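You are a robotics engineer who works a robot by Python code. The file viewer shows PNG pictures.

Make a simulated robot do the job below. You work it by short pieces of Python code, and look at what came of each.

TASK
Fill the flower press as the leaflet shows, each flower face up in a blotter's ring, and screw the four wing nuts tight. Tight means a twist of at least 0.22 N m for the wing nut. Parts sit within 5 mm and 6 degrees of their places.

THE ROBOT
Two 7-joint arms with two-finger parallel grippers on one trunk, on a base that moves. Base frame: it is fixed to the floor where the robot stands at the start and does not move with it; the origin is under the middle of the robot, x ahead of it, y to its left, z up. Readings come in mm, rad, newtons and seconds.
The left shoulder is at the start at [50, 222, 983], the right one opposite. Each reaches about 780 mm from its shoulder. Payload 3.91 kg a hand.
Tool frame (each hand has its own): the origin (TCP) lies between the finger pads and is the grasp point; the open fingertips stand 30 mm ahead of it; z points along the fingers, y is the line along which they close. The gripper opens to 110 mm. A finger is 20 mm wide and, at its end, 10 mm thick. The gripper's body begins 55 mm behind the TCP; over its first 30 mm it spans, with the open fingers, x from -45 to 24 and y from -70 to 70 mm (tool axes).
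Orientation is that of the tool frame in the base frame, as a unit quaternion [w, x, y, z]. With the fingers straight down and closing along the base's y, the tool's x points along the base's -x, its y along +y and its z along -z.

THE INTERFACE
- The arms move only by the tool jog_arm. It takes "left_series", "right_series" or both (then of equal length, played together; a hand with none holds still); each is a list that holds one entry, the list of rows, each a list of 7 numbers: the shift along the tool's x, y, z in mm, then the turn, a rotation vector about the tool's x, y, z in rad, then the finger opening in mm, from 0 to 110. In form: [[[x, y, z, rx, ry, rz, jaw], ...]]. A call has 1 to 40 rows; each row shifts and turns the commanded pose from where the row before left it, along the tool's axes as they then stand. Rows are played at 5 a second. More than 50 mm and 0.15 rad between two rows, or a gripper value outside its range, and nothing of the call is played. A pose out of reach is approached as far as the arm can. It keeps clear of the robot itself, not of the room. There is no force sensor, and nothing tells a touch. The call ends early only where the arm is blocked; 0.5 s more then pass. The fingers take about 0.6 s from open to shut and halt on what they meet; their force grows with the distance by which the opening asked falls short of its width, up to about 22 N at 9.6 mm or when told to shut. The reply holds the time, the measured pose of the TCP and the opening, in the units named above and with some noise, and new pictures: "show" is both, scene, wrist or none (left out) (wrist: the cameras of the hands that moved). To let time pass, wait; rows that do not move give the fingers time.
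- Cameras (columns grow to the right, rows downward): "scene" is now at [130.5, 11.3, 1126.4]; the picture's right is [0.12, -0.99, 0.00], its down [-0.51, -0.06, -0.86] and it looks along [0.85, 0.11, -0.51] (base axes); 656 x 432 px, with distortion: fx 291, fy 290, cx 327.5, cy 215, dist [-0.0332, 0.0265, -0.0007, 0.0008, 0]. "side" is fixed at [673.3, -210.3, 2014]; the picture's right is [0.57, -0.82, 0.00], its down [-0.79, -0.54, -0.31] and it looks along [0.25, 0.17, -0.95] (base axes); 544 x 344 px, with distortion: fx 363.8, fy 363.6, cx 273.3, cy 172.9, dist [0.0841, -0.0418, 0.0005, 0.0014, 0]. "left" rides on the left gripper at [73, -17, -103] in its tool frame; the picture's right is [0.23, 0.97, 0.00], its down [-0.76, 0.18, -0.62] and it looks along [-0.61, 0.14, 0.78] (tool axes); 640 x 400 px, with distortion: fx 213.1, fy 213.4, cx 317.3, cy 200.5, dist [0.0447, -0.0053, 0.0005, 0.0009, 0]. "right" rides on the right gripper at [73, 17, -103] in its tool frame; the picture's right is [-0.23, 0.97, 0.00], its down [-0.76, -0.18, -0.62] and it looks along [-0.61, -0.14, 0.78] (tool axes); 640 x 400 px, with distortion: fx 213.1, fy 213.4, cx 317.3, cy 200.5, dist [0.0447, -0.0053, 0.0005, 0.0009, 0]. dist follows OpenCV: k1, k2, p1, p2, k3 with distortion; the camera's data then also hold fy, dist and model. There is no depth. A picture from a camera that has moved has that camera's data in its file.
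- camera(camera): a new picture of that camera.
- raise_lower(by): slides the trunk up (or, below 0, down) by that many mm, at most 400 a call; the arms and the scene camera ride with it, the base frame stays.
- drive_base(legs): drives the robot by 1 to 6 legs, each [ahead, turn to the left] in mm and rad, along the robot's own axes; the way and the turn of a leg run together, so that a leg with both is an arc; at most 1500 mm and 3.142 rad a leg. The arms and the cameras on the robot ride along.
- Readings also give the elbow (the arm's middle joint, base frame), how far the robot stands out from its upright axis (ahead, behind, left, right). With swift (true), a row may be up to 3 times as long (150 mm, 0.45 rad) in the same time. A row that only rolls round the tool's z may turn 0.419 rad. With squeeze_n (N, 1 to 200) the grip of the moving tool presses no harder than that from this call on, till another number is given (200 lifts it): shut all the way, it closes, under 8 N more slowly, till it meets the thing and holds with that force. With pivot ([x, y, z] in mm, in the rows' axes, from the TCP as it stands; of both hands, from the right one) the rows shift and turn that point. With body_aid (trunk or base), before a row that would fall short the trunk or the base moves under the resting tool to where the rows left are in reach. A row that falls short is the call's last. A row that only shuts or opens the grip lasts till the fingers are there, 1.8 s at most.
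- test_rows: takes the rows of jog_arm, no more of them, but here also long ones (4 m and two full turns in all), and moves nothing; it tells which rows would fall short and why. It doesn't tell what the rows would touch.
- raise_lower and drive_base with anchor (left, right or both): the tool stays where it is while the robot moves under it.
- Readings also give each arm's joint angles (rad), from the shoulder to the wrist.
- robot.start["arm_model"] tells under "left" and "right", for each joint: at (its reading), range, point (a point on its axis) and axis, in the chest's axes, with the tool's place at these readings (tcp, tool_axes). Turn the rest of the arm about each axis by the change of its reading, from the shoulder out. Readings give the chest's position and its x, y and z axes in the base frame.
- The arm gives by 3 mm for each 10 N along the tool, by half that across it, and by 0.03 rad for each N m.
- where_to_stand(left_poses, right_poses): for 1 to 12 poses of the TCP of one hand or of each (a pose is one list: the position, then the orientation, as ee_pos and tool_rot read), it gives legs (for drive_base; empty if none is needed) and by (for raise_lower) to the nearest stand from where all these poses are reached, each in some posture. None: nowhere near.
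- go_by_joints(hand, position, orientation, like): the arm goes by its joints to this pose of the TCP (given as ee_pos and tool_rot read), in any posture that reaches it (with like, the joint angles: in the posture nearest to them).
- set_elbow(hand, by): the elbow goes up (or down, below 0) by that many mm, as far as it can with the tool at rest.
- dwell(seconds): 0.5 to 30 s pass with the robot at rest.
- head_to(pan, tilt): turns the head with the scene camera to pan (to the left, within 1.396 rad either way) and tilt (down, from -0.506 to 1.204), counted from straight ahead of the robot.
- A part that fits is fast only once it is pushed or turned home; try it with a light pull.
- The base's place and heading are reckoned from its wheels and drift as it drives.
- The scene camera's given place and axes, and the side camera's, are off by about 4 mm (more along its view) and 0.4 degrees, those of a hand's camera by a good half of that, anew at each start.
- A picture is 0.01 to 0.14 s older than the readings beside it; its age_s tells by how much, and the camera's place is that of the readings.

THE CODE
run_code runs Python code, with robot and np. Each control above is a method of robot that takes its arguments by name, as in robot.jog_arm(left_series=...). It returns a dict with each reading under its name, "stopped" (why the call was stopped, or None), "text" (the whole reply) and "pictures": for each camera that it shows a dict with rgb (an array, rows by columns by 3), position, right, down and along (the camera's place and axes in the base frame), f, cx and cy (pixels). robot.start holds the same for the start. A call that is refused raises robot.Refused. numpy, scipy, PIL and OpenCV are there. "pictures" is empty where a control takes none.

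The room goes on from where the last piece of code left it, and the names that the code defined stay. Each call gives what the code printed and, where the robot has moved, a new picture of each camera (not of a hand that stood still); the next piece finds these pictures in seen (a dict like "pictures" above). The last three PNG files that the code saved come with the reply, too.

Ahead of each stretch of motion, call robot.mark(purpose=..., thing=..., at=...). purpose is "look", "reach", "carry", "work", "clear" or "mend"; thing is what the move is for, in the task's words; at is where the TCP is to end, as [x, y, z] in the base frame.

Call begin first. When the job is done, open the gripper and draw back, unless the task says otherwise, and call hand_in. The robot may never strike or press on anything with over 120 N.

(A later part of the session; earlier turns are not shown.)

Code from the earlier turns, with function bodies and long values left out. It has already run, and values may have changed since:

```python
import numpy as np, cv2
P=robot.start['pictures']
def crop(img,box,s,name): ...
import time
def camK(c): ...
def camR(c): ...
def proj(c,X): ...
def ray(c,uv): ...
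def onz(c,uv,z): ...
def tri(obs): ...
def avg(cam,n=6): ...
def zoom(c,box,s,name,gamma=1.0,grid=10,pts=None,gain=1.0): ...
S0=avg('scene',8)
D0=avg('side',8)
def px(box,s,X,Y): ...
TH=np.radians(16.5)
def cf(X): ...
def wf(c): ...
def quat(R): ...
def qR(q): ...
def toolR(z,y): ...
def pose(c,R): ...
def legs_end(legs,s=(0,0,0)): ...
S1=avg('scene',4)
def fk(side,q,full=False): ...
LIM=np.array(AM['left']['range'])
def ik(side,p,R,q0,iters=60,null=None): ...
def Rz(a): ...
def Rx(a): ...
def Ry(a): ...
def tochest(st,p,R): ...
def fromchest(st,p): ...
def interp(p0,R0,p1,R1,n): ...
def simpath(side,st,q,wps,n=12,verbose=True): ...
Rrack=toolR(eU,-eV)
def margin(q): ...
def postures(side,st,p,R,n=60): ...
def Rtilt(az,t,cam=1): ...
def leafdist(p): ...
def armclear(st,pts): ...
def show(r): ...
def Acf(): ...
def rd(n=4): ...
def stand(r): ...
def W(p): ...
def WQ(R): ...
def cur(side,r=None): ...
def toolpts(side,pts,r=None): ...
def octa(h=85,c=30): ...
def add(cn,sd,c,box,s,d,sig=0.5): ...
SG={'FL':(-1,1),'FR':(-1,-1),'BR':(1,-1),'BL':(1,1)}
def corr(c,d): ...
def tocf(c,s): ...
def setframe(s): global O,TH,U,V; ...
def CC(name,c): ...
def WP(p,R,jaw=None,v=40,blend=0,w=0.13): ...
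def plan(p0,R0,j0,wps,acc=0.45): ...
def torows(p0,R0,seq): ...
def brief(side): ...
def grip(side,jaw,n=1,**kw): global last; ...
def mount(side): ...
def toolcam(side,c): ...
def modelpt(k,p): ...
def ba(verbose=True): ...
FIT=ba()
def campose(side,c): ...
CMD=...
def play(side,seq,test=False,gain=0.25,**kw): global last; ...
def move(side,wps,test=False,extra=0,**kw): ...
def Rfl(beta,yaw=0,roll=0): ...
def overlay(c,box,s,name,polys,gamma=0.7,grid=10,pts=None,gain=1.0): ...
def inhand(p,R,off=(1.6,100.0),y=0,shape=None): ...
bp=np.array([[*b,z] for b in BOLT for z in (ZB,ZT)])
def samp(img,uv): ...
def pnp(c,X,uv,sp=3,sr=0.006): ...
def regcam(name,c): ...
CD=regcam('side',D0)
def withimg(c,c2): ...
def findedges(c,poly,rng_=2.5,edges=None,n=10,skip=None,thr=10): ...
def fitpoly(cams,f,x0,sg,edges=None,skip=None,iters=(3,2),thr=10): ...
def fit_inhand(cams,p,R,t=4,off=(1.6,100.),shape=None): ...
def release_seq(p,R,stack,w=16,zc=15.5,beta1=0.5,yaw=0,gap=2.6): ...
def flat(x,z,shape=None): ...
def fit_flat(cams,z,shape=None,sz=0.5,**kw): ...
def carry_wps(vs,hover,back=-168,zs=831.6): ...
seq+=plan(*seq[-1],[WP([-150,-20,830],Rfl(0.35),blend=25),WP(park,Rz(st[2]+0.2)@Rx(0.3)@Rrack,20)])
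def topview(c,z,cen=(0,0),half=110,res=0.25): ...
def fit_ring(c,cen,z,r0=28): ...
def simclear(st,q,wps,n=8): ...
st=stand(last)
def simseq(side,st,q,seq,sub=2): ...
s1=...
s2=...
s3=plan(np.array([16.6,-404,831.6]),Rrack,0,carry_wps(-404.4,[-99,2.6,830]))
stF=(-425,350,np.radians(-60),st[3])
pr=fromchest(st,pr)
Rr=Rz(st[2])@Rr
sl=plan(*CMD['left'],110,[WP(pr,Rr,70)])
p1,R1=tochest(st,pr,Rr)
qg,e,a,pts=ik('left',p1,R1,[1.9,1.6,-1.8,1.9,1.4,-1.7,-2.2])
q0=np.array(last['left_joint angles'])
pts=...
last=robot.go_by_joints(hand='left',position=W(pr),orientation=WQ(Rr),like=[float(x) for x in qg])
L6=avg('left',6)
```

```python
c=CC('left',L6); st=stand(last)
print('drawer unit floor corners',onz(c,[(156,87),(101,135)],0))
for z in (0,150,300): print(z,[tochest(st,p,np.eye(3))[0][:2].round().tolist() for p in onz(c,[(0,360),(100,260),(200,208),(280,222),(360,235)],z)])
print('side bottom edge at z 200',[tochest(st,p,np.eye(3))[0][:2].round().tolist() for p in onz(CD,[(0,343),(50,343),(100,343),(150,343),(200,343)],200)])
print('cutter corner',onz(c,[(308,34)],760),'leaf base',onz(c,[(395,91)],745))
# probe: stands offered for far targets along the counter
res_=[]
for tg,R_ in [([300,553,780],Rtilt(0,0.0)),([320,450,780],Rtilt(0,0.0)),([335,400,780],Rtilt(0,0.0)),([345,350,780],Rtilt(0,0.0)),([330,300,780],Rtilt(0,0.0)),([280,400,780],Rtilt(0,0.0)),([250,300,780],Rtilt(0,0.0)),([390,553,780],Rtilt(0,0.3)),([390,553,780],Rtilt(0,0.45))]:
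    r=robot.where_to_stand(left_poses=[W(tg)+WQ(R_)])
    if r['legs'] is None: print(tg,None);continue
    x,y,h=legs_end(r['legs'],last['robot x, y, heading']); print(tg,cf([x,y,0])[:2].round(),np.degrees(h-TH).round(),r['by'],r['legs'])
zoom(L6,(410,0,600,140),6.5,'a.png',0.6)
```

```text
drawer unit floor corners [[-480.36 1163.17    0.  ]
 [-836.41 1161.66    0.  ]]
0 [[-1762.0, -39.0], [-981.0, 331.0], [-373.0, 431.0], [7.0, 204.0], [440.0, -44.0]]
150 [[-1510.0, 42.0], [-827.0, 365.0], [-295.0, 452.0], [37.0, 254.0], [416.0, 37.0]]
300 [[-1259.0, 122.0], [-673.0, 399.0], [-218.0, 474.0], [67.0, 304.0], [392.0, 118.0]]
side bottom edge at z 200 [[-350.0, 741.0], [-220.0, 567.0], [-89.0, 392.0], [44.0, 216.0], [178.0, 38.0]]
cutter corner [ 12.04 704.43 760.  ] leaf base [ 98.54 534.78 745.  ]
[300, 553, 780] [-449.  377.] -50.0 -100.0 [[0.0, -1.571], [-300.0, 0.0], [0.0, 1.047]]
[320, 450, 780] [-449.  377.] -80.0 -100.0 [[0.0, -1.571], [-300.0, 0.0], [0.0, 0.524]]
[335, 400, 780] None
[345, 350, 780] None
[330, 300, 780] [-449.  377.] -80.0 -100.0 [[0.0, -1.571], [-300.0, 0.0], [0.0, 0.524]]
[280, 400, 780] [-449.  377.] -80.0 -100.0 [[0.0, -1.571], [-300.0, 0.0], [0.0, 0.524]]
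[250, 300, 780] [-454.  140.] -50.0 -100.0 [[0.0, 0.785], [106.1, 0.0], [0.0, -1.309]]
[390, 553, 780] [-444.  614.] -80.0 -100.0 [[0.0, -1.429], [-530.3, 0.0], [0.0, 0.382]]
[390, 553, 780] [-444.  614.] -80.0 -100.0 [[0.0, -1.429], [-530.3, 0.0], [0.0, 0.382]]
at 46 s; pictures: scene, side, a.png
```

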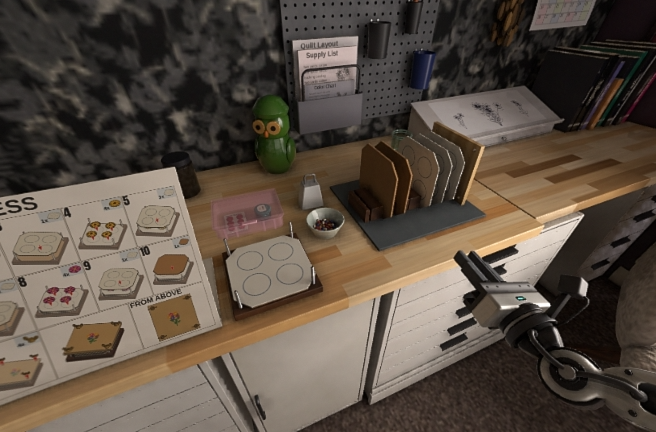

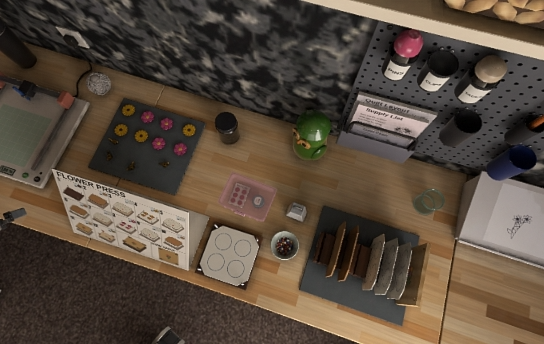

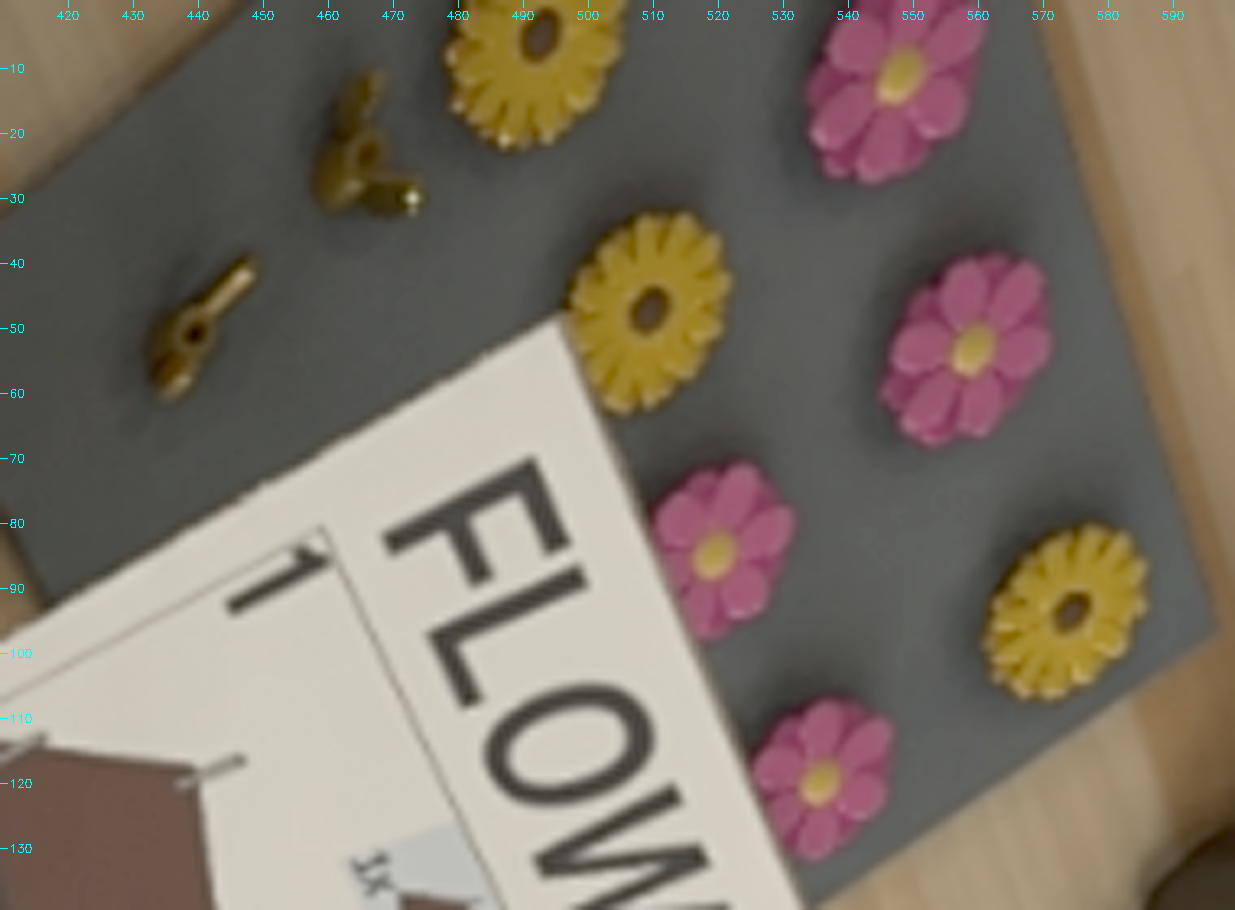

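```python
D10=avg('side',10)
zoom(D10,(100,290,230,344),9,'a.png',0.5)
for z in (0,100,200,300,400,700,1000): print(z,[tochest(st,p,np.eye(3))[0][:2].round().tolist() for p in onz(CD,[(166,327),(183,339),(153,343)],z)])
zoom(D0,(0,250,230,344),5,'b.png',0.5)
zoom(L6,(200,130,380,250),6,'c.png',0.6)
```

```text
0 [[87.0, 237.0], [99.0, 132.0], [-4.0, 238.0]]
100 [[111.0, 221.0], [121.0, 121.0], [24.0, 222.0]]
200 [[134.0, 204.0], [144.0, 110.0], [52.0, 205.0]]
300 [[157.0, 188.0], [167.0, 98.0], [79.0, 189.0]]
400 [[180.0, 171.0], [189.0, 87.0], [107.0, 172.0]]
700 [[249.0, 122.0], [257.0, 53.0], [190.0, 122.0]]
1000 [[319.0, 72.0], [324.0, 19.0], [273.0, 73.0]]
at 46 s; pictures: a.png, b.png, c.png
```

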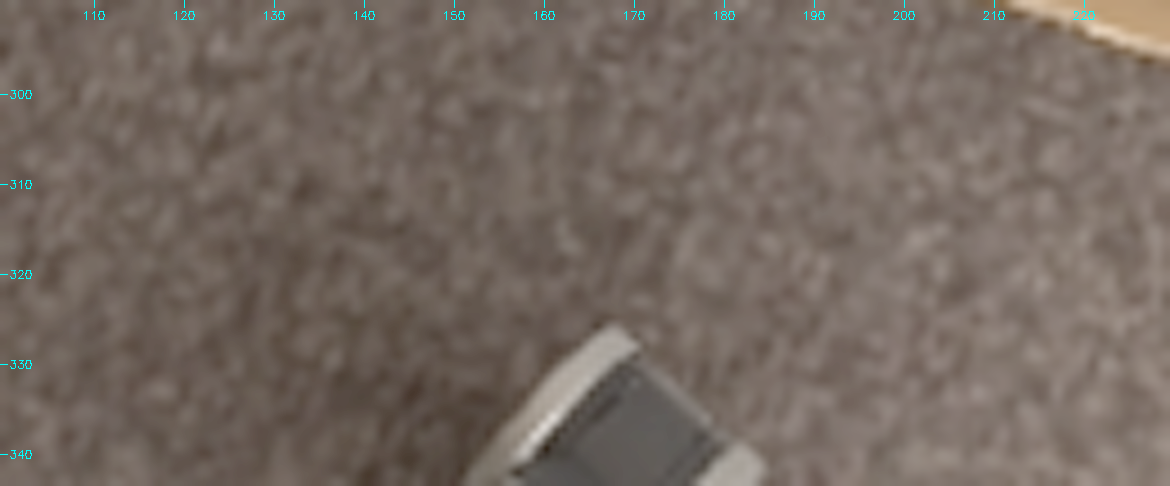

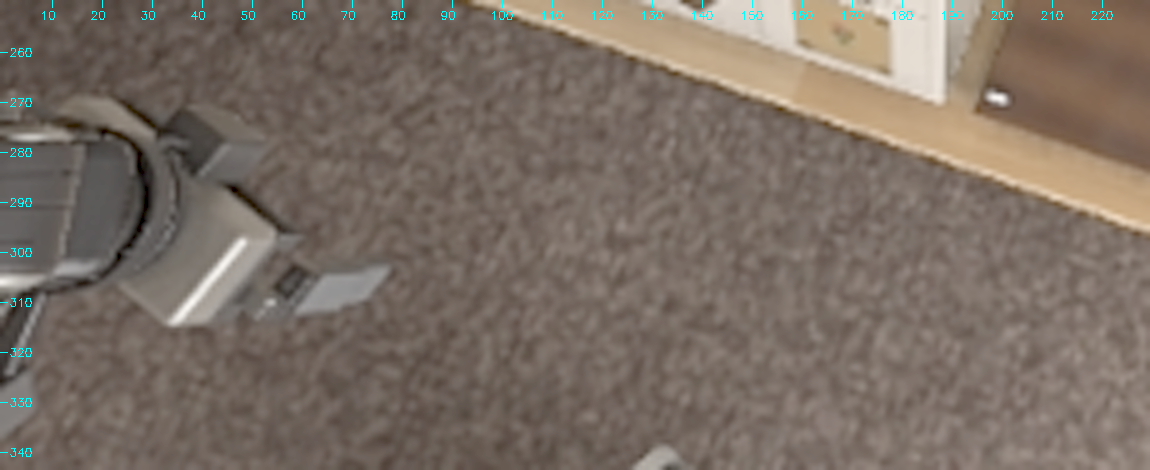

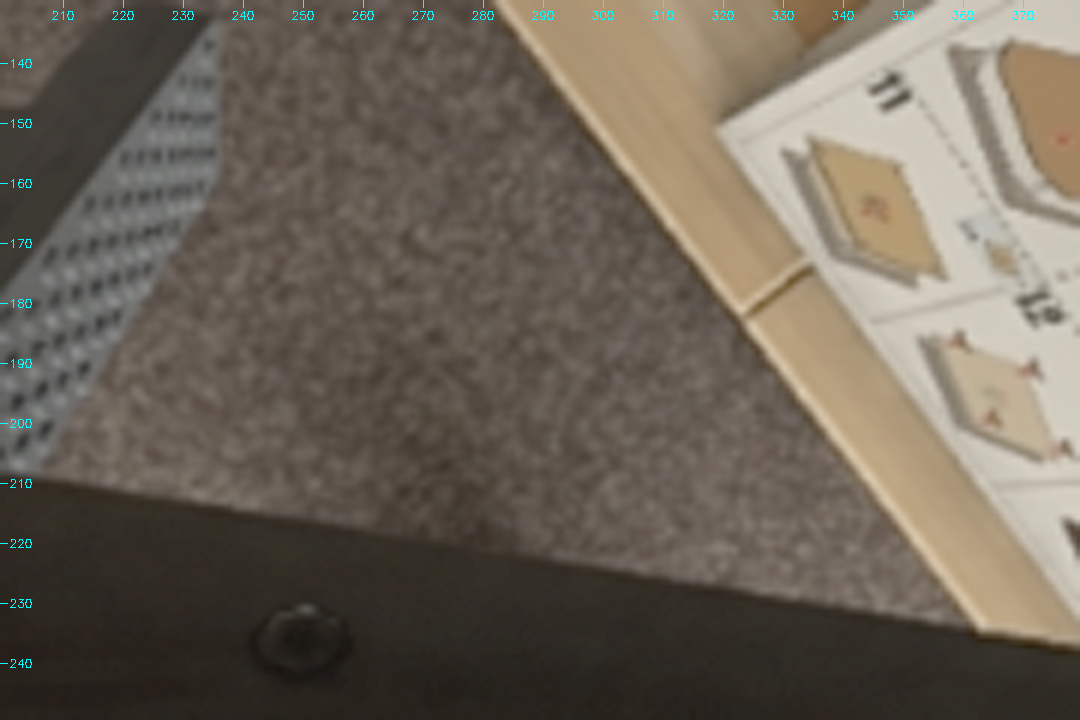

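```python
c=CC('left',L6)
print('leaf TL',tri([(c,px((410,0),6.5,558,316)),(CD,px((40,80),5,61,445))]))
print('leaf TR',tri([(c,(627,346)),(CD,px((40,80),5,745,660))]))
FL={}
for n,a,b in [('y3',(539,36),(323,358)),('y4',(649,313),(506,413)),('p3',(715,553),(662,481)),('p4',(820,782),(857,532)),('p1',(901,75),(562,243)),('p2',(974,352),(734,305)),('y2',(1071,610),(936,359))]:
    X,e=tri([(c,px((410,0),6.5,*a)),(CD,px((85,90),9,*b))]); print(n,X,e); FL[n]=X
print('mat',tri([(c,px((410,0),6.5,1218,628)),(CD,px((85,90),9,1082,295))]),tri([(c,(394.5,48)),(CD,px((85,90),9,30,692))]))
c0=tocf(corr(S0,FIT['scene']),FIT['st0']);c1=tocf(corr(S1,FIT['scene']),FIT['st0'])
zoom(S1,(80,80,250,215),6,'a.png',0.7); zoom(S0,(80,300,250,432),6,'b.png',0.7)
```

```text
leaf TL (array([  61.78,  534.73, 1000.24]), [array([-0.2,  0.3]), array([-0. , -0.1])])
leaf TR (array([ 62.16, 114.99, 999.57]), [array([ 1.6, -0.7]), array([-0. ,  0.6])])
y3 [307.23 545.97 753.39] [array([ 0.5, -0.9]), array([0.2, 0.3])]
y4 [307.99 464.8  753.68] [array([ 0.5, -0.6]), array([0.1, 0.2])]
p3 [300.24 392.33 753.93] [array([ 0.2, -0.3]), array([0. , 0.1])]
p4 [303.88 307.77 753.7 ] [array([ 0.4, -0.4]), array([0.1, 0.2])]
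p1 [386.85 474.77 754.05] [array([ 0.4, -0.5]), array([0.1, 0.2])]
p2 [382.67 395.26 754.38] [array([ 0.5, -0.5]), array([0.1, 0.2])]
y2 [386.33 306.42 753.4 ] [array([ 0.5, -0.5]), array([0.1, 0.2])]
mat (array([437.47, 263.39, 741.51]), [array([ 0.6, -0.5]), array([0.1, 0.3])]) (array([138.55, 598.46, 741.91]), [array([ 0.7, -1.5]), array([0.2, 0.6])])
at 46 s; pictures: a.png, b.png
```

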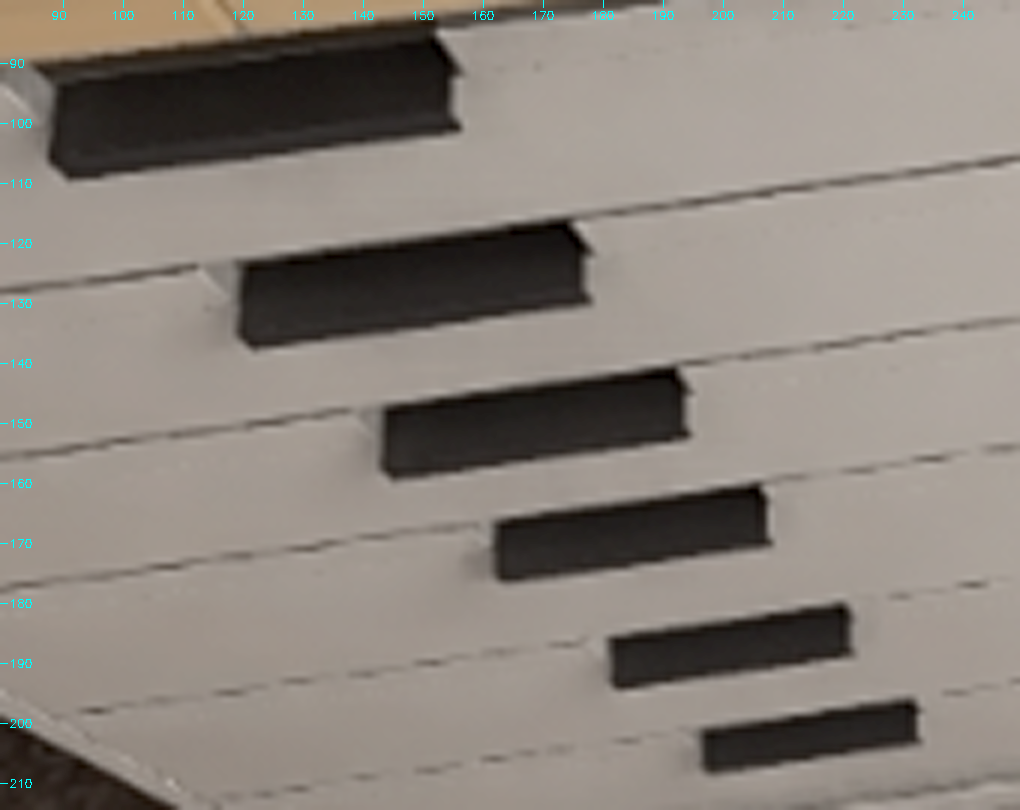

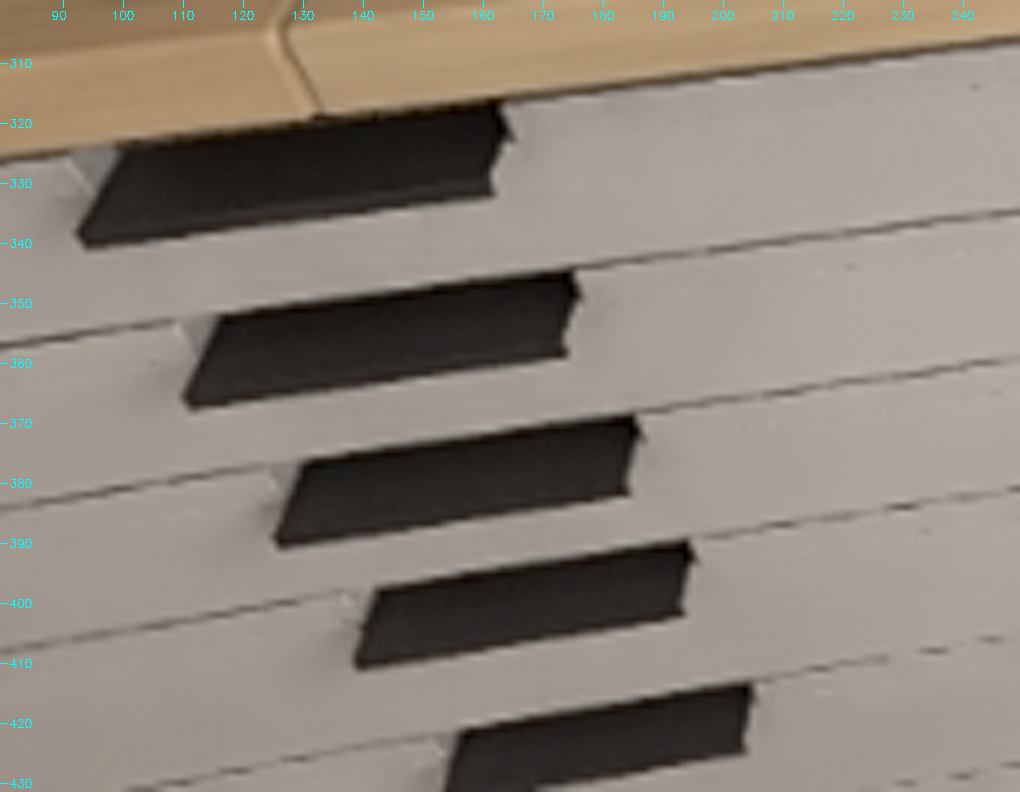

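```python
zoom(P['left'],(320,70,430,150),9,'a.png',0.7)
def gripclear(p,R,jaw=60):
    pts=[[x,y,z] for x in (-45,24) for y in (-70,0,70) for z in (-55,-85,-120)]+[[x,y,z] for x in (55,98) for y in (-40,5) for z in (-90,-125)]
    return leafdist(p+np.array(pts,float)@R.T).min()
def swivels(side,st,p,R,q0,n=40,step=0.08):
    p1,R1=tochest(st,p,R); q,e,a,pts=ik(side,p1,R1,q0,100)
    if e>0.5 or a>0.005: return []
    out=[(q,pts)]
    for sg in (1,-1):
        qq=q.copy(); prev=None
        for i in range(n):
            tcp,Rt,pts,ax=fk(side,qq,True); J=np.r_[np.cross(ax,tcp-pts).T/200,ax.T]; nv=np.linalg.svd(J)[2][-1]
            if prev is None: nv=nv*sg
            elif nv@prev<0: nv=-nv
            prev=nv; qq,e,a,pts=ik(side,p1,R1,qq+nv*step*1.5,10)
            if e>0.5 or margin(qq)<0.02: break
            out.append((qq,pts))
    return out
def best(st,p,R,q0=[1.4,1.4,-2.0,1.0,1.5,-0.8,-2.3],m=0.15):
    s=[(armclear(st,pts),q,pts) for q,pts in swivels('left',st,p,R,q0,14,0.15) if margin(q)>m]
    return max(s,key=lambda k:k[0]) if s else (0,None,None)
t0=time.time()
for h,ua in [(-90,-385),(-80,-390),(-70,-400),(-60,-405)]:
  for vs in (400,):
    for cz in (1113,1150,1190):
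      hh=np.radians(h); st_=(ua,vs-(50*np.sin(hh)+222*np.cos(hh)),hh,cz); row=[]
      for t in (0.2,0.35):
        for tip in ([391,554,746],[386,306,746],[307,546,746]):
            sh=fromchest(st_,[50,222,0]); az=np.arctan2(tip[1]-sh[1],tip[0]-sh[0]); R=Rtilt(az,t)
            b=best(st_,np.array(tip)-30*R[:,2],R); row.append(round(b[0]))
      print(h,ua,round(st_[1]),cz,'sh u',round(sh[0]),row)
print(time.time()-t0)
```

```text
-90 -385 450 1113 sh u -163 [0, 137, 0, 0, 154, 0]
-90 -385 450 1150 sh u -163 [0, 149, 0, 0, 165, 0]
-90 -385 450 1190 sh u -163 [0, 152, 0, 0, 163, 0]
-80 -390 411 1113 sh u -163 [120, 135, 0, 146, 155, 0]
-80 -390 411 1150 sh u -163 [83, 136, 149, 99, 163, 137]
-80 -390 411 1190 sh u -163 [0, 152, 102, 155, 159, 140]
-70 -400 371 1113 sh u -174 [40, 104, 137, 133, 106, 127]
-70 -400 371 1150 sh u -174 [0, 127, 142, 136, 137, 132]
-70 -400 371 1190 sh u -174 [0, 129, 146, 0, 147, 135]
-60 -405 332 1113 sh u -188 [65, 98, 128, 116, 107, 121]
-60 -405 332 1150 sh u -188 [0, 111, 134, 114, 125, 125]
-60 -405 332 1190 sh u -188 [0, 0, 132, 103, 130, 126]
6.765566349029541
at 46 s; pictures: a.png
```

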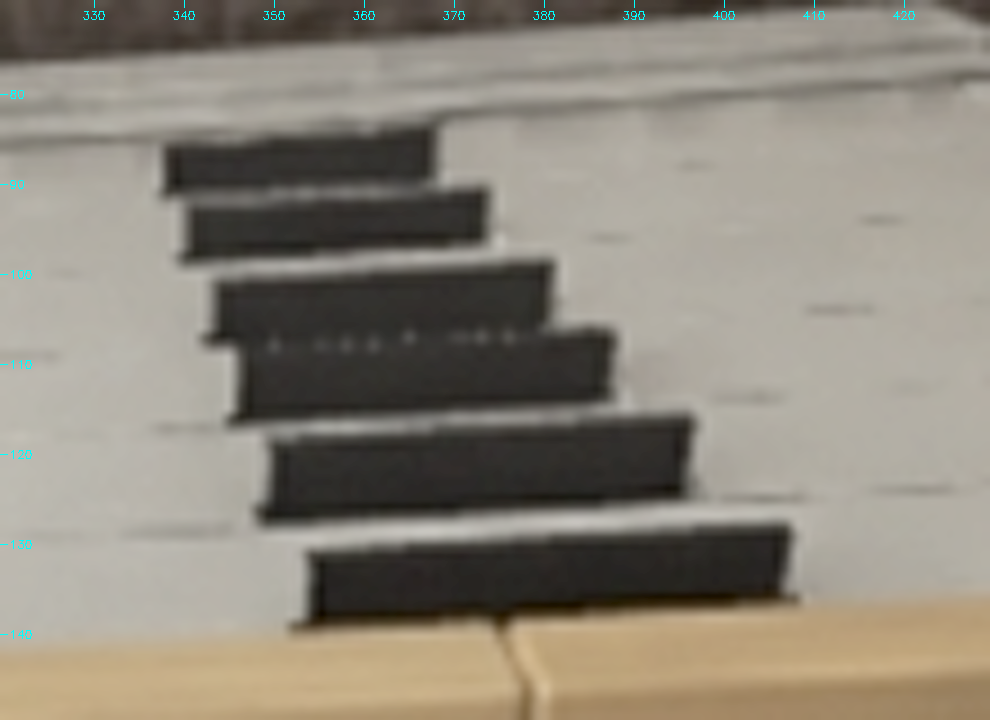

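```python
cl0=tocf(corr(P['left'],FIT['left']),FIT['st0'])
for a,b in [((492,195),(308,552)),((85,245),(791,526)),((567,357),(272,438)),((192,409),(693,415)),((630,493),(239,349)),((280,548),(613,329))]:
    print(tri([(c0,px((80,300),6,*a)),(cl0,px((320,70),9,*b))]))
FL['y1']=np.array([391,554.3,753.5])
def simcyc(st,q,seq,tag):
    o=simseq('left',st,q,seq,1); cl=[armclear(st,k[2]) for k in o]; gc=min(gripclear(p,R) for p,R,j in seq)
    dq=np.abs(np.diff([q]+[k[0] for k in o],axis=0)).max()
    print(f'{tag:7s} rows {len(seq)} err {max(k[1] for k in o):.1f} arm {min(cl):.0f}/{cl[-1]:.0f} hand {gc:.0f} margin {min(margin(k[0]) for k in o):.2f} dq {dq:.2f}',o[-1][0],fromchest(st,o[-1][2][3]).round())
    return o[-1][0]
def tipto(tip,R): return np.array(tip,float)-30*R[:,2]
TILT=0.35
def flower_wps_to_press(p,R,ring,Rp,ztip=771):
    pp=tipto([ring[0],ring[1],ztip],Rp)
    return [WP(p+[-8,0,60],R,v=25,blend=25),WP([225,min(p[1],330)-40,1000],Rtilt(-0.15,TILT),blend=70),WP([130,90,1010],Rtilt(-0.1,TILT),blend=60),WP([pp[0],pp[1]-25,900],Rp,blend=40),WP(pp+[0,0,25],Rp,blend=10),WP(pp,Rp,v=10)]
def flower_wps_back(p,Rp,tip,R):
    pf=tipto(tip,R)
    return [WP(p+[0,-5,50],Rp,v=25,blend=20),WP([p[0]+10,p[1]-25,900],Rp,blend=40),WP([130,90,1010],Rtilt(-0.1,TILT),blend=60),WP([225,min(pf[1],330)-40,1000],Rtilt(-0.15,TILT),blend=70),WP(pf+[-8,0,70],R,blend=25),WP(pf,R,v=15)]
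def run_sim(stF,q0):
    sh=fromchest(stF,[50,222,0]); p,R=fk('left',q0); p=fromchest(stF,p);R=Rz(stF[2])@R; q=np.array(q0); first=True
    Rp=Rtilt(0.15,TILT)
    for n,ring in [('y4',(35,35)),('y3',(35,-35)),('y1',(-35,35)),('y2',(-35,-35))]:
        tip=[FL[n][0],FL[n][1],745]; Rf=Rtilt(np.arctan2(tip[1]-sh[1],tip[0]-sh[0]),TILT); pf=tipto(tip,Rf)
        w=[WP(pf+[-25,0,150],Rf,blend=40),WP(pf,Rf)] if first else flower_wps_back(p,Rp,tip,Rf)
        first=False
        q=simcyc(stF,q,plan(p,R,60,w),n); w=flower_wps_to_press(pf,Rf,ring,Rp)
        q=simcyc(stF,q,plan(pf,Rf,60,w),'ring'); p,R=w[-1]['p'],Rp
for stF in [(-402,370,np.radians(-70),1150),(-402,370,np.radians(-70),1180)]:
    print(stF); run_sim(stF,last['left_joint angles'])
```

```text
(array([-124.59,  433.56,  663.3 ]), [array([ 0.1, -0.1]), array([ 0.1, -0.1])])
(array([-124.3 ,  550.22,  663.55]), [array([-0.2,  0.1]), array([-0.1,  0.1])])
(array([-124.7 ,  433.74,  579.28]), [array([-0.2,  0.1]), array([-0.1,  0.1])])
(array([-124.57,  549.92,  579.66]), [array([-0.2,  0.1]), array([-0.1,  0.1])])
(array([-126.6 ,  432.18,  501.07]), [array([-0.2,  0.1]), array([-0.1,  0.1])])
(array([-126.42,  547.77,  500.78]), [array([ 0.2, -0.1]), array([ 0.1, -0.1])])
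(-402, 370, np.float64(-1.2217304763960306), 1150)
y4      rows 12 err 0.0 arm 61/61 hand 119 margin 0.18 dq 0.15 [ 1.91  2.09 -2.36  1.49  1.08 -0.87 -2.09] [  31.  606. 1091.]
ring    rows 25 err 0.0 arm 57/57 hand 12 margin 0.26 dq 0.14 [ 1.36  0.77 -1.85  1.61  1.12 -1.39 -0.79] [  81.  257. 1098.]
y3      rows 27 err 0.0 arm 63/63 hand 16 margin 0.24 dq 0.13 [ 1.99  2.27 -2.26  1.4   1.05 -0.95 -2.21] [  -8.  631. 1065.]
ring    rows 28 err 0.0 arm 66/71 hand 27 margin 0.25 dq 0.13 [ 1.37  0.55 -1.83  1.26  1.21 -1.36 -0.93] [  43.  206. 1091.]
y1      rows 29 err 0.0 arm 65/65 hand 25 margin 0.06 dq 0.15 [ 2.25  2.01 -2.5   0.86  1.35 -0.87 -2.56] [  55.  568. 1064.]
ring    rows 29 err 0.0 arm 72/78 hand 26 margin 0.14 dq 0.16 [ 1.35  0.65 -1.85  1.69  1.12 -1.47 -0.6 ] [  61.  228. 1090.]
y2      rows 26 err 0.0 arm 82/133 hand 21 margin 0.30 dq 0.15 [ 1.42  1.41 -2.26  1.    1.8  -0.58 -2.45] [ 119.  441. 1128.]
ring    rows 26 err 0.0 arm 100/100 hand 34 margin 0.31 dq 0.16 [ 1.4   0.45 -1.89  1.35  1.24 -1.4  -0.75] [  21.  182. 1096.]
(-402, 370, np.float64(-1.2217304763960306), 1180)
y4      rows 13 err 0.0 arm 74/74 hand 120 margin 0.05 dq 0.16 [ 1.98  2.05 -2.52  1.41  1.08 -0.77 -2.05] [  40.  594. 1115.]
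ring    rows 25 err 0.0 arm 67/67 hand 12 margin 0.12 dq 0.14 [ 1.35  0.72 -1.94  1.54  1.12 -1.3  -0.77] [  74.  247. 1121.]
y3      rows 27 err 0.0 arm 66/66 hand 16 margin 0.18 dq 0.13 [ 2.05  2.25 -2.38  1.32  1.05 -0.86 -2.2 ] [  -1.  622. 1087.]
ring    rows 28 err 0.0 arm 70/86 hand 27 margin 0.23 dq 0.14 [ 1.35  0.51 -1.91  1.19  1.23 -1.28 -0.93] [  34.  198. 1114.]
y1      rows 29 err 0.0 arm 52/52 hand 25 margin 0.01 dq 0.21 [ 2.54  2.09 -2.55  0.73  1.17 -0.89 -2.66] [  50.  550. 1057.]
ring    rows 29 err 0.0 arm 61/109 hand 26 margin 0.07 dq 0.17 [ 1.45  0.56 -2.1   1.63  1.2  -1.28 -0.54] [  47.  205. 1139.]
y2      rows 26 err 0.0 arm 115/145 hand 21 margin 0.00 dq 0.17 [ 1.4   1.28 -2.49  0.9   2.13 -0.45 -2.58] [ 120.  408. 1148.]
ring    rows 26 err 0.0 arm 133/133 hand 34 margin 0.03 dq 0.22 [ 1.47  0.36 -2.14  1.28  1.38 -1.21 -0.71] [   3.  164. 1140.]
at 46 s; pictures: none, as the robot has not moved
```

```python
def eval_cycle(stF,q0,names,tilt=0.35,azp=0.45,verbose=False):
    global TILT; TILT=tilt
    sh=fromchest(stF,[50,222,0]); q=np.array(q0); p,R=fk('left',q); p=fromchest(stF,p);R=Rz(stF[2])@R
    Rp=Rtilt(azp,tilt); worst=[1e9,1e9,0,1e9]; first=True
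    for n,ring in zip(names,[(35,35),(35,-35),(-35,35),(-35,-35)]):
        tip=[FL[n][0],FL[n][1],745]; Rf=Rtilt(np.arctan2(tip[1]-sh[1],tip[0]-sh[0]),tilt); pf=tipto(tip,Rf)
        w=[WP(pf+[-25,0,150],Rf,blend=40),WP(pf,Rf)] if first else flower_wps_back(p,Rp,tip,Rf); first=False
        w2=flower_wps_to_press(pf,Rf,ring,Rp)
        for tag,sq in [(n,plan(p,R,60,w)),('ring',plan(pf,Rf,60,w2))]:
            if verbose: q=simcyc(stF,q,sq,tag); continue
            o=simseq('left',stF,q,sq[::-2][::-1],1); q=o[-1][0]
            worst=[min(worst[0],min(armclear(stF,k[2]) for k in o)),min(worst[1],min(margin(k[0]) for k in o)),max(worst[2],max(k[1] for k in o)),0]
        p,R=w2[-1]['p'],Rp
    return worst,q
t0=time.time()
for h,va in [(-60,380),(-70,420),(-60,430),(-50,380)]:
  for cz in (1150,1190):
    stF=(-395,va,np.radians(h),cz); Rr_=Rtilt(-0.1,0.35)
    sw=swivels('left',stF,[225,380,1010],Rr_,[1.7,1.6,-2.0,1.7,1.3,-1.3,-2.0],10,0.2); sw.sort(key=lambda k:k[0][2]); row=[]
    for q,pts in [min(sw,key=lambda k:abs(k[0][2]-t3)) for t3 in (-2.35,-2.1)]:
        w,_=eval_cycle(stF,q,['y4','y3','y1','y2']); row.append((round(q[2],2),round(w[0]),round(w[1],2),round(w[2],1)))
    print(h,va,cz,[tuple(float(a) for a in k) for k in row])
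print(time.time()-t0)
```

```text
-60 380 1150 [(-2.33, 20.0, 0.0, 0.0), (-2.06, 59.0, 0.0, 0.0)]
-60 380 1190 [(-2.37, 6.0, 0.0, 119.5), (-2.13, 83.0, 0.02, 0.0)]
-70 420 1150 [(-1.91, 37.0, 0.0, 0.0), (-1.91, 37.0, 0.0, 0.0)]
-70 420 1190 [(-2.09, 31.0, 0.0, 0.0), (-2.09, 31.0, 0.0, 0.0)]
-60 430 1150 [(-2.34, 90.0, 0.01, 13.2), (-2.15, 87.0, 0.0, 13.2)]
-60 430 1190 [(-2.41, 97.0, 0.03, 20.0), (-2.03, 97.0, 0.04, 20.0)]
-50 380 1150 [(-2.43, 95.0, 0.0, 7.6), (-2.0, 92.0, 0.0, 7.5)]
-50 380 1190 [(-2.28, 91.0, 0.01, 16.4), (-2.07, 91.0, 0.03, 16.4)]
18.92559838294983
at 46 s; pictures: none, as the robot has not moved
```

```python
for stF in [(-395,400,np.radians(-60),1180),(-395,350,np.radians(-50),1180)]:
    Rr_=Rtilt(-0.1,0.35)
    sw=swivels('left',stF,[225,380,1010],Rr_,[1.7,1.6,-2.0,1.7,1.3,-1.3,-2.0],14,0.12)
    q,pts=min(sw,key=lambda k:abs(k[0][2]+2.05)); print(stF,fromchest(stF,[50,222,0]),q)
    w,q=eval_cycle(stF,q,['y4','y3','y1','y2'],verbose=True)
```

```text
(-395, 400, np.float64(-1.0471975511965976), 1180) [-177.74  467.7  1180.  ] [ 2.15  1.82 -2.01  2.01  1.18 -1.59 -2.01]
y4      rows 9 err 0.0 arm 106/116 hand 107 margin 0.02 dq 0.30 [ 1.68  1.54 -2.55  1.43  1.22 -0.54 -1.87] [  91.  597. 1166.]
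ring    rows 25 err 0.0 arm 86/86 hand 21 margin 0.05 dq 0.15 [ 1.4   0.25 -2.04  1.04  1.42 -1.29 -0.74] [  16.  248. 1121.]
y3      rows 27 err 0.0 arm 90/115 hand 17 margin 0.03 dq 0.30 [ 1.71  1.72 -2.54  1.4   1.24 -0.57 -1.92] [  64.  642. 1159.]
ring    rows 28 err 2.2 arm 115/134 hand 29 margin 0.10 dq 0.32 [ 1.24 -0.14 -1.87  0.22  1.39 -1.31 -1.16] [ -93.  200. 1080.]
y1      rows 29 err 0.3 arm 138/140 hand 28 margin 0.03 dq 0.40 [ 1.34  1.37 -2.51  0.86  2.31 -0.43 -2.69] [ 105.  557. 1148.]
ring    rows 29 err 0.0 arm 123/123 hand 28 margin 0.00 dq 0.32 [ 1.39  0.17 -2.02  1.15  1.39 -1.35 -0.56] [  -3.  234. 1118.]
y2      rows 26 err 0.0 arm 124/124 hand 26 margin 0.37 dq 0.16 [ 1.25  1.02 -2.09  0.75  1.89 -0.61 -2.63] [ 114.  454. 1117.]
ring    rows 26 err 0.0 arm 133/164 hand 37 margin 0.26 dq 0.24 [ 1.31 -0.14 -2.06  0.5   1.54 -1.34 -0.9 ] [ -90.  196. 1095.]
(-395, 350, np.float64(-0.8726646259971648), 1180) [-192.8  454.4 1180. ] [ 2.13  1.65 -2.07  1.96  1.24 -1.48 -2.04]
y4      rows 9 err 0.0 arm 112/112 hand 107 margin 0.00 dq 0.21 [ 1.65  1.33 -2.56  1.35  1.36 -0.49 -1.95] [  80.  575. 1170.]
ring    rows 25 err 0.0 arm 93/93 hand 21 margin 0.00 dq 0.16 [ 1.47  0.1  -2.2   1.1   1.51 -1.21 -0.73] [   8.  238. 1139.]
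y3      rows 27 err 0.0 arm 98/109 hand 17 margin 0.01 dq 0.16 [ 1.64  1.48 -2.55  1.31  1.4  -0.49 -2.  ] [  58.  615. 1166.]
ring    rows 28 err 0.0 arm 111/130 hand 29 margin 0.04 dq 0.28 [ 1.28 -0.21 -2.03  0.39  1.5  -1.3  -1.1 ] [ -77.  195. 1089.]
y1      rows 29 err 0.0 arm 115/115 hand 28 margin 0.17 dq 0.31 [ 1.21  1.2  -2.29  0.69  2.28 -0.54 -2.77] [  86.  546. 1125.]
ring    rows 29 err 0.0 arm 126/136 hand 28 margin 0.07 dq 0.20 [ 1.49  0.01 -2.22  1.22  1.52 -1.23 -0.54] [ -12.  219. 1145.]
y2      rows 26 err 0.0 arm 107/107 hand 26 margin 0.23 dq 0.18 [ 1.27  0.83 -2.13  0.62  1.98 -0.64 -2.74] [  96.  436. 1106.]
ring    rows 26 err 0.0 arm 118/166 hand 37 margin 0.15 dq 0.20 [ 1.38 -0.24 -2.24  0.66  1.67 -1.27 -0.84] [ -81.  186. 1114.]
at 46 s; pictures: none, as the robot has not moved
```

```python
robot.mark(purpose='look',thing='floor space for the drive to the flowers',at=W(pr))
last=robot.head_to(pan=-1.39,tilt=0.6)
c=CC('scene',last['pictures']['scene'])
g=np.array([[u,v,0] for u in range(-1200,-300,100) for v in range(-900,0,100)])
overlay(c,(0,0,656,432),1.8,'a.png',[],grid=0,pts=g)
```

```text
at 48 s; pictures: scene, side, a.png
```

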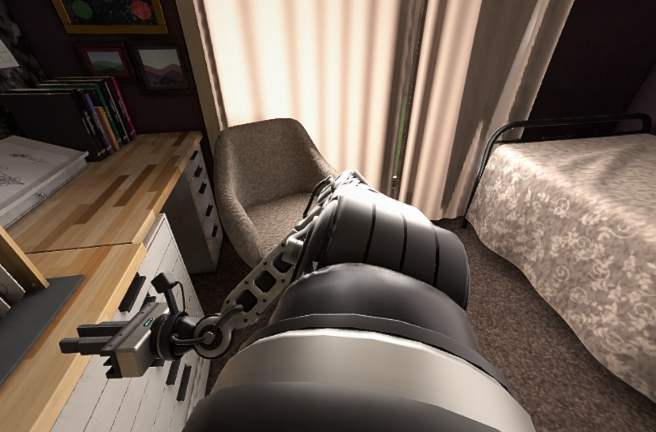

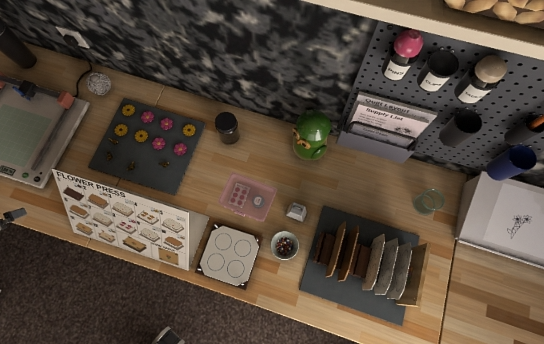

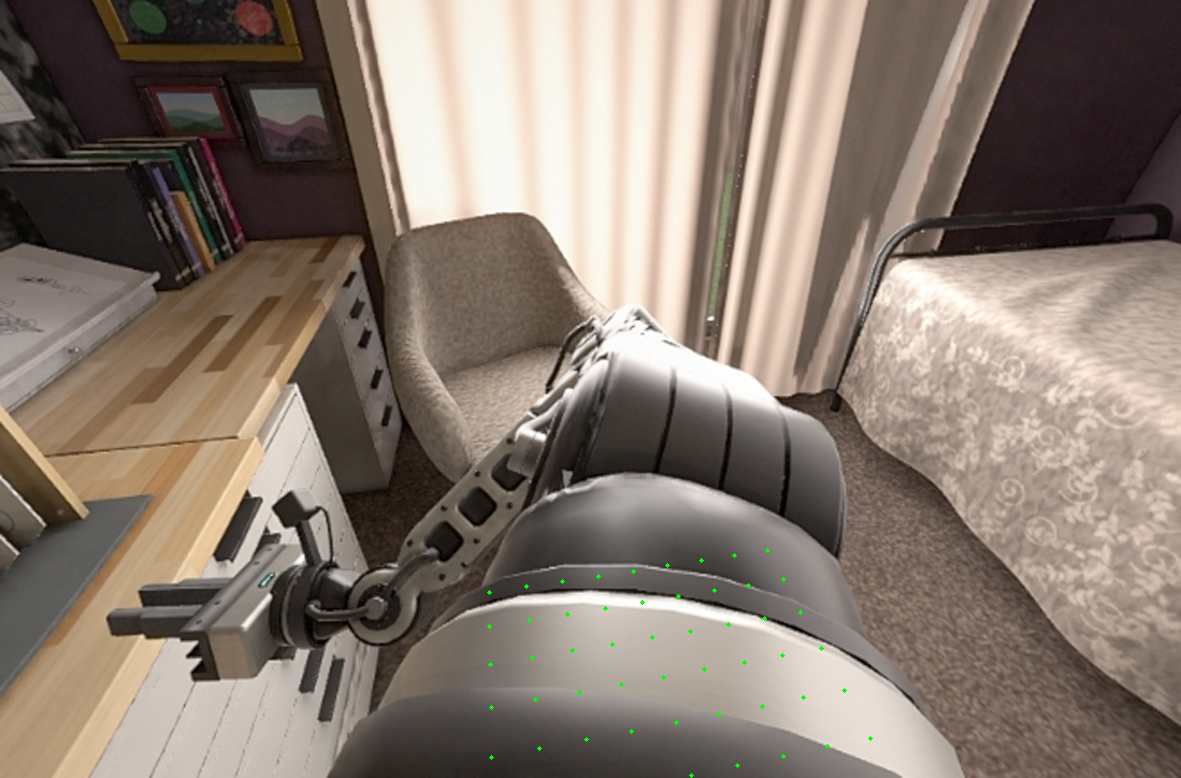

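```python
robot.mark(purpose='reach',thing='yellow flowers',at=W([298,465,773]))
st=stand(last); print(st)
last=robot.raise_lower(by=float(1180-st[3]))
d=(-398-st[0])/np.cos(st[2])
last=robot.drive_base(legs=[[float(d),0],[0,float(-np.pi/2-st[2])]])
print(last['stopped'],stand(last),last['time_s'])
D11=avg('side',8); st=stand(last)
wh=[[[125*np.cos(a),y,125+125*np.sin(a)] for a in np.linspace(0,2*np.pi,40)] for y in (215,)]
overlay(withimg(CD,D11),(100,250,300,344),6,'a.png',[fromchest((*st[:3],0),w) for w in wh],gamma=0.5)
```

```text
(np.float64(-552.2231289152201), np.float64(94.64245973497844), -0.34327560536242174, np.float64(1110.7))
stopped in leg 1: the robot was blocked; the commanded pose is now the measured one (np.float64(-423.5433632239516), np.float64(46.05091827311239), -0.34327560536242174, np.float64(1181.2)) 57.1
at 57 s; pictures: scene, right, left, side, a.png
```

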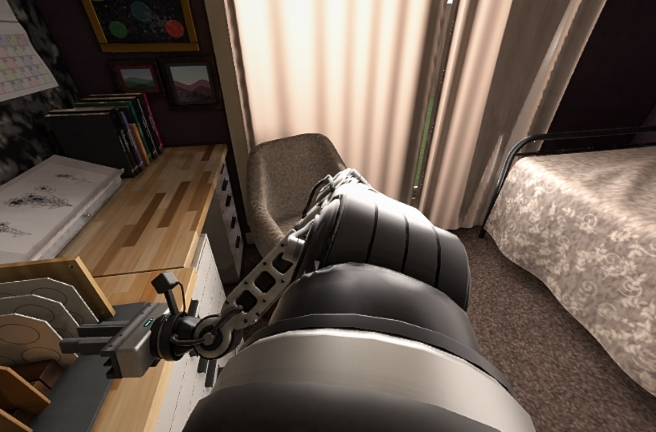

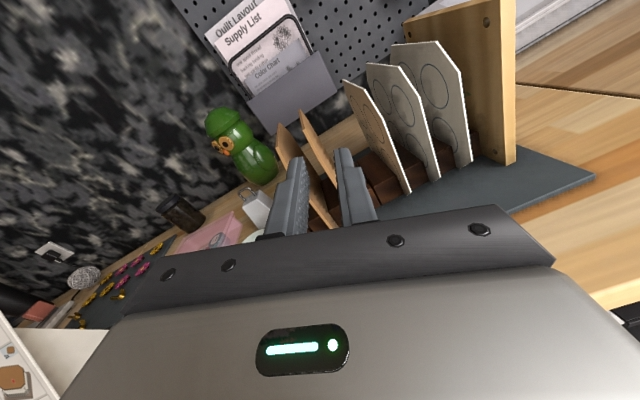

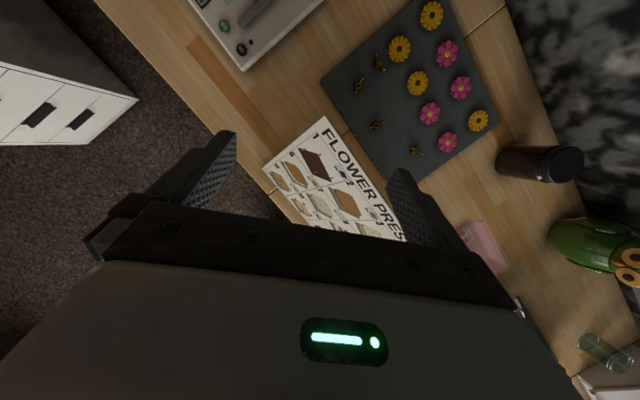

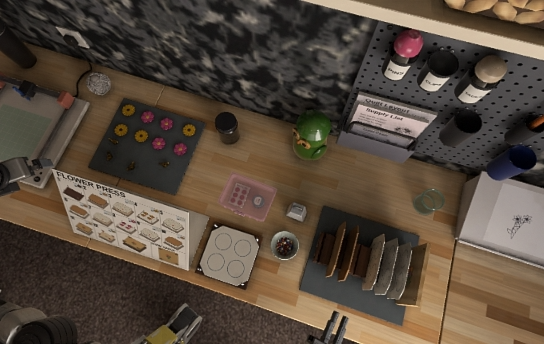

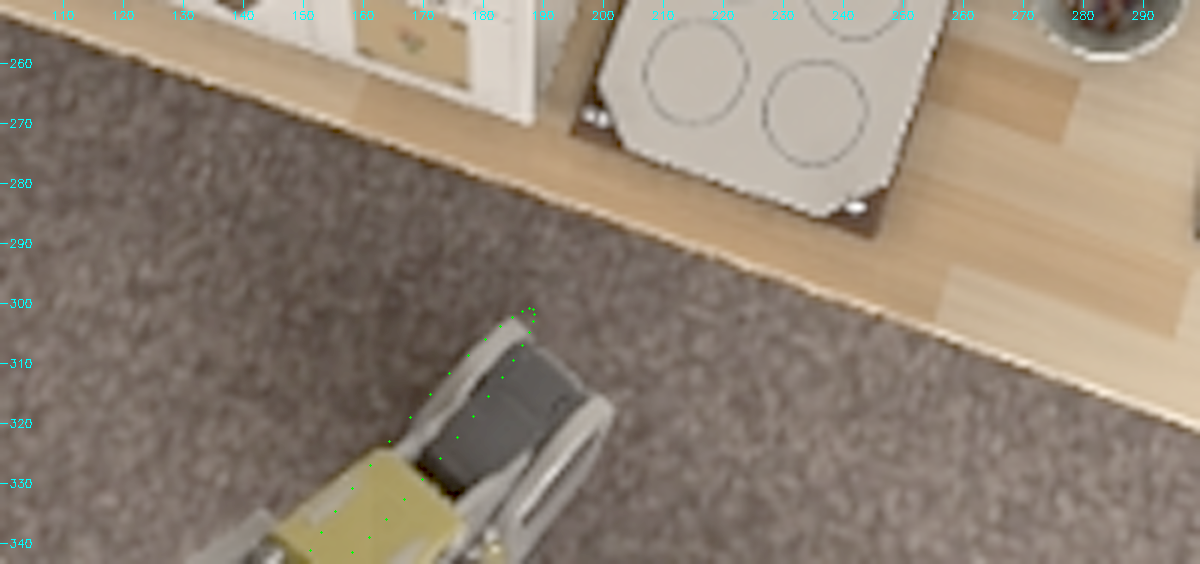

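```python
print(last['text'])
from scipy.optimize import minimize
def leafdist(p):
    p=np.atleast_2d(p); a=np.array([-88,742.]);b=np.array([62.,1001]); w=p[:,[0,2]]-a; s=np.clip(w@(b-a)/((b-a)@(b-a)),0,1)
    d2=np.sum((w-s[:,None]*(b-a))**2,1); dv=np.maximum(0,np.maximum(LEAF[0]-p[:,1],p[:,1]-LEAF[1]))
    return np.sqrt(d2+dv**2)
LEAF=[115,535]
def armgaps(st,pts):
    P_=fromchest(st,pts); s=np.linspace(0,1,11)[:,None]
    ru=np.linspace(62,62,11); rf=np.array([62,58,50,42,38,38,38,38,40,45,45])
    return np.r_[leafdist(P_[1]+(P_[3]-P_[1])*s)-ru,leafdist(P_[3]+(P_[5]-P_[3])*s)-rf]
def armclear(st,pts): return armgaps(st,pts).min()
def optpost(st,tip,tilt,q0,m=0.12,az=None):
    def F(q):
        tcp,Rt,pts,ax=fk('left',q,True); R=Rz(st[2])@Rt; return fromchest(st,tcp)+30*R[:,2],R,pts
    def eq(x):
        t,R,_=F(x[:7]); e=[(t-tip)/100,[R[2,1],R[2,0]-np.sin(tilt)]]
        if az is not None: e.append([R[:,1]@[np.cos(az),np.sin(az),0]])
        return np.concatenate(e)
    ineq=lambda x:(armgaps(st,F(x[:7])[2])-x[7]*100)/100
    s=minimize(lambda x:-x[7]+0.01*np.sum((x[:7]-q0)**2),np.r_[q0,0],method='SLSQP',bounds=[(a+m,b-m) for a,b in LIM]+[(-1,1)],constraints=[dict(type='eq',fun=eq),dict(type='ineq',fun=ineq)],options=dict(maxiter=60))
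    if np.abs(eq(s.x)).max()>0.005: return None,None
    return s.x[7]*100,s.x[:7]
t0=time.time()
for h in (-60,-70,-80,-90):
  for cz in (1110,1150,1190):
    hh=np.radians(h); st_=(-432,420-(50*np.sin(hh)+222*np.cos(hh)),hh,cz); row=[]
    for t in (0.35,0.55):
        for n in ('y1','y2'):
            g,q=optpost(st_,np.array([FL[n][0],FL[n][1],745]),t,np.array([1.5,1.35,-2.3,0.8,1.8,-0.5,-2.3])); row.append(None if g is None else round(g))
    g,q2_=optpost(st_,np.array([35,-35,770]),0.45,np.array([1.4,0.3,-2.0,1.2,1.3,-1.2,-0.8]),az=0.3)
    print(h,cz,row,g and round(g),q)
print(time.time()-t0)
```

```text
time_s: 57.1
left_ee_pos: [554.4, 466.5, 1144.5]
left_tool_rot: [-0.098, 0.862, 0.462, 0.184]
left_opening: 109.7
left_joint angles: [1.721, 1.943, -1.182, 1.969, 1.347, -1.859, -2.183]
left_elbow: [260.4, 412.8, 1175.5]
right_ee_pos: [699.2, -400.4, 924.1]
right_tool_rot: [-0.154, 0.706, -0.057, 0.689]
right_opening: 19.8
right_joint angles: [0.333, 1.225, -1.141, 2.009, -1.246, -0.81, -0.56]
right_elbow: [329.0, -597.6, 1076.4]
trunk travel left (down, up): [-423.0, 59.0]
robot x, y, heading: [265.7, -94.4, -0.063]
stands out: [486.0, 293.0, 628.0, 564.0]
chest position: [266.4, -94.3, 1181.2]
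chest axes: [[0.9976, -0.0688, -0.0001], [0.0688, 0.9976, 0.0], [0.0001, 0.0, 1.0]]
head pan, tilt: [-1.389, 0.6]
stopped in leg 1: the robot was blocked; the commanded pose is now the measured one
-60 1110 [21, 32, 33, 35] 94 [ 1.63  1.2  -2.45  1.04  1.45 -0.53 -2.03]
-60 1150 [23, 37, 44, 50] 100 [ 1.47  1.14 -2.45  0.92  1.69 -0.34 -2.3 ]
-60 1190 [None, 2, 48, 54] 100 [ 1.28  1.03 -2.45  0.75  2.03 -0.26 -2.52]
-70 1110 [43, 37, 65, 38] 90 [ 1.65  1.34 -2.45  1.06  1.34 -0.67 -1.75]
-70 1150 [43, 51, 59, 58] 98 [ 1.47  1.34 -2.45  0.99  1.62 -0.32 -2.25]
-70 1190 [None, 43, 62, 65] 100 [ 1.25  1.2  -2.45  0.83  1.99 -0.21 -2.45]
-80 1110 [26, 36, 67, 72] 87 [-0.93  1.89 -0.44  1.12  2.37 -0.14 -2.55]
-80 1150 [-25, 55, 21, 62] 98 [ 1.43  1.51 -2.45  0.99  1.75 -0.27 -2.4 ]
-80 1190 [-3, 48, 64, 69] 100 [ 1.17  1.33 -2.45  0.84  2.13 -0.17 -2.48]
-90 1110 [17, 50, 62, 66] 87 [-0.2   1.74 -1.11  1.08  2.34 -0.17 -2.63]
-90 1150 [0, 51, 23, 65] 99 [ 0.84  1.6  -2.04  0.95  2.18 -0.19 -2.65]
-90 1190 [None, 32, 6, 65] 100 [ 0.96  1.41 -2.4   0.8   2.5  -0.16 -2.61]
19.228399991989136
at 57 s; pictures: none, as the robot has not moved
```

```python
robot.mark(purpose='look',thing='flower press',at=W(cur('left')[0]))
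last=robot.head_to(pan=0.6,tilt=0.85)
S12=avg('scene',6); L12=avg('left',6)
def ringpts(cen,z,r=27.4,n=40):
    a=np.linspace(0,2*np.pi,n,endpoint=False); return np.c_[cen[0]+r*np.cos(a),cen[1]+r*np.sin(a),np.full(n,z)]
c=CC('scene',S12)
def boxaround(c,X,m=20):
    q=proj(c,X); h,w=c['rgb'].shape[:2]
    return (int(max(0,q[:,0].min()-m)),int(max(0,q[:,1].min()-m)),int(min(w,q[:,0].max()+m)),int(min(h,q[:,1].max()+m)))
bx=boxaround(c,bp); print(bx)
overlay(c,bx,6,'a.png',[ringpts(np.array(g)*35.,765.5) for g in SG.values()],pts=bp)
for k,g in SG.items(): print(k,fit_ring(c,np.array(g)*35.,765.5))
overlay(CC('left',L12),(310,0,520,190),5,'b.png',[],pts=np.array(list(FL.values())),gamma=0.55)
```

```text
(326, 215, 454, 349)
FL [-35.38  34.36  27.35]
FR [-35.15 -35.38  27.41]
BR [ 34.74 -35.1   27.34]
BL [34.55 34.64 27.4 ]
at 59 s; pictures: scene, side, a.png, b.png
```

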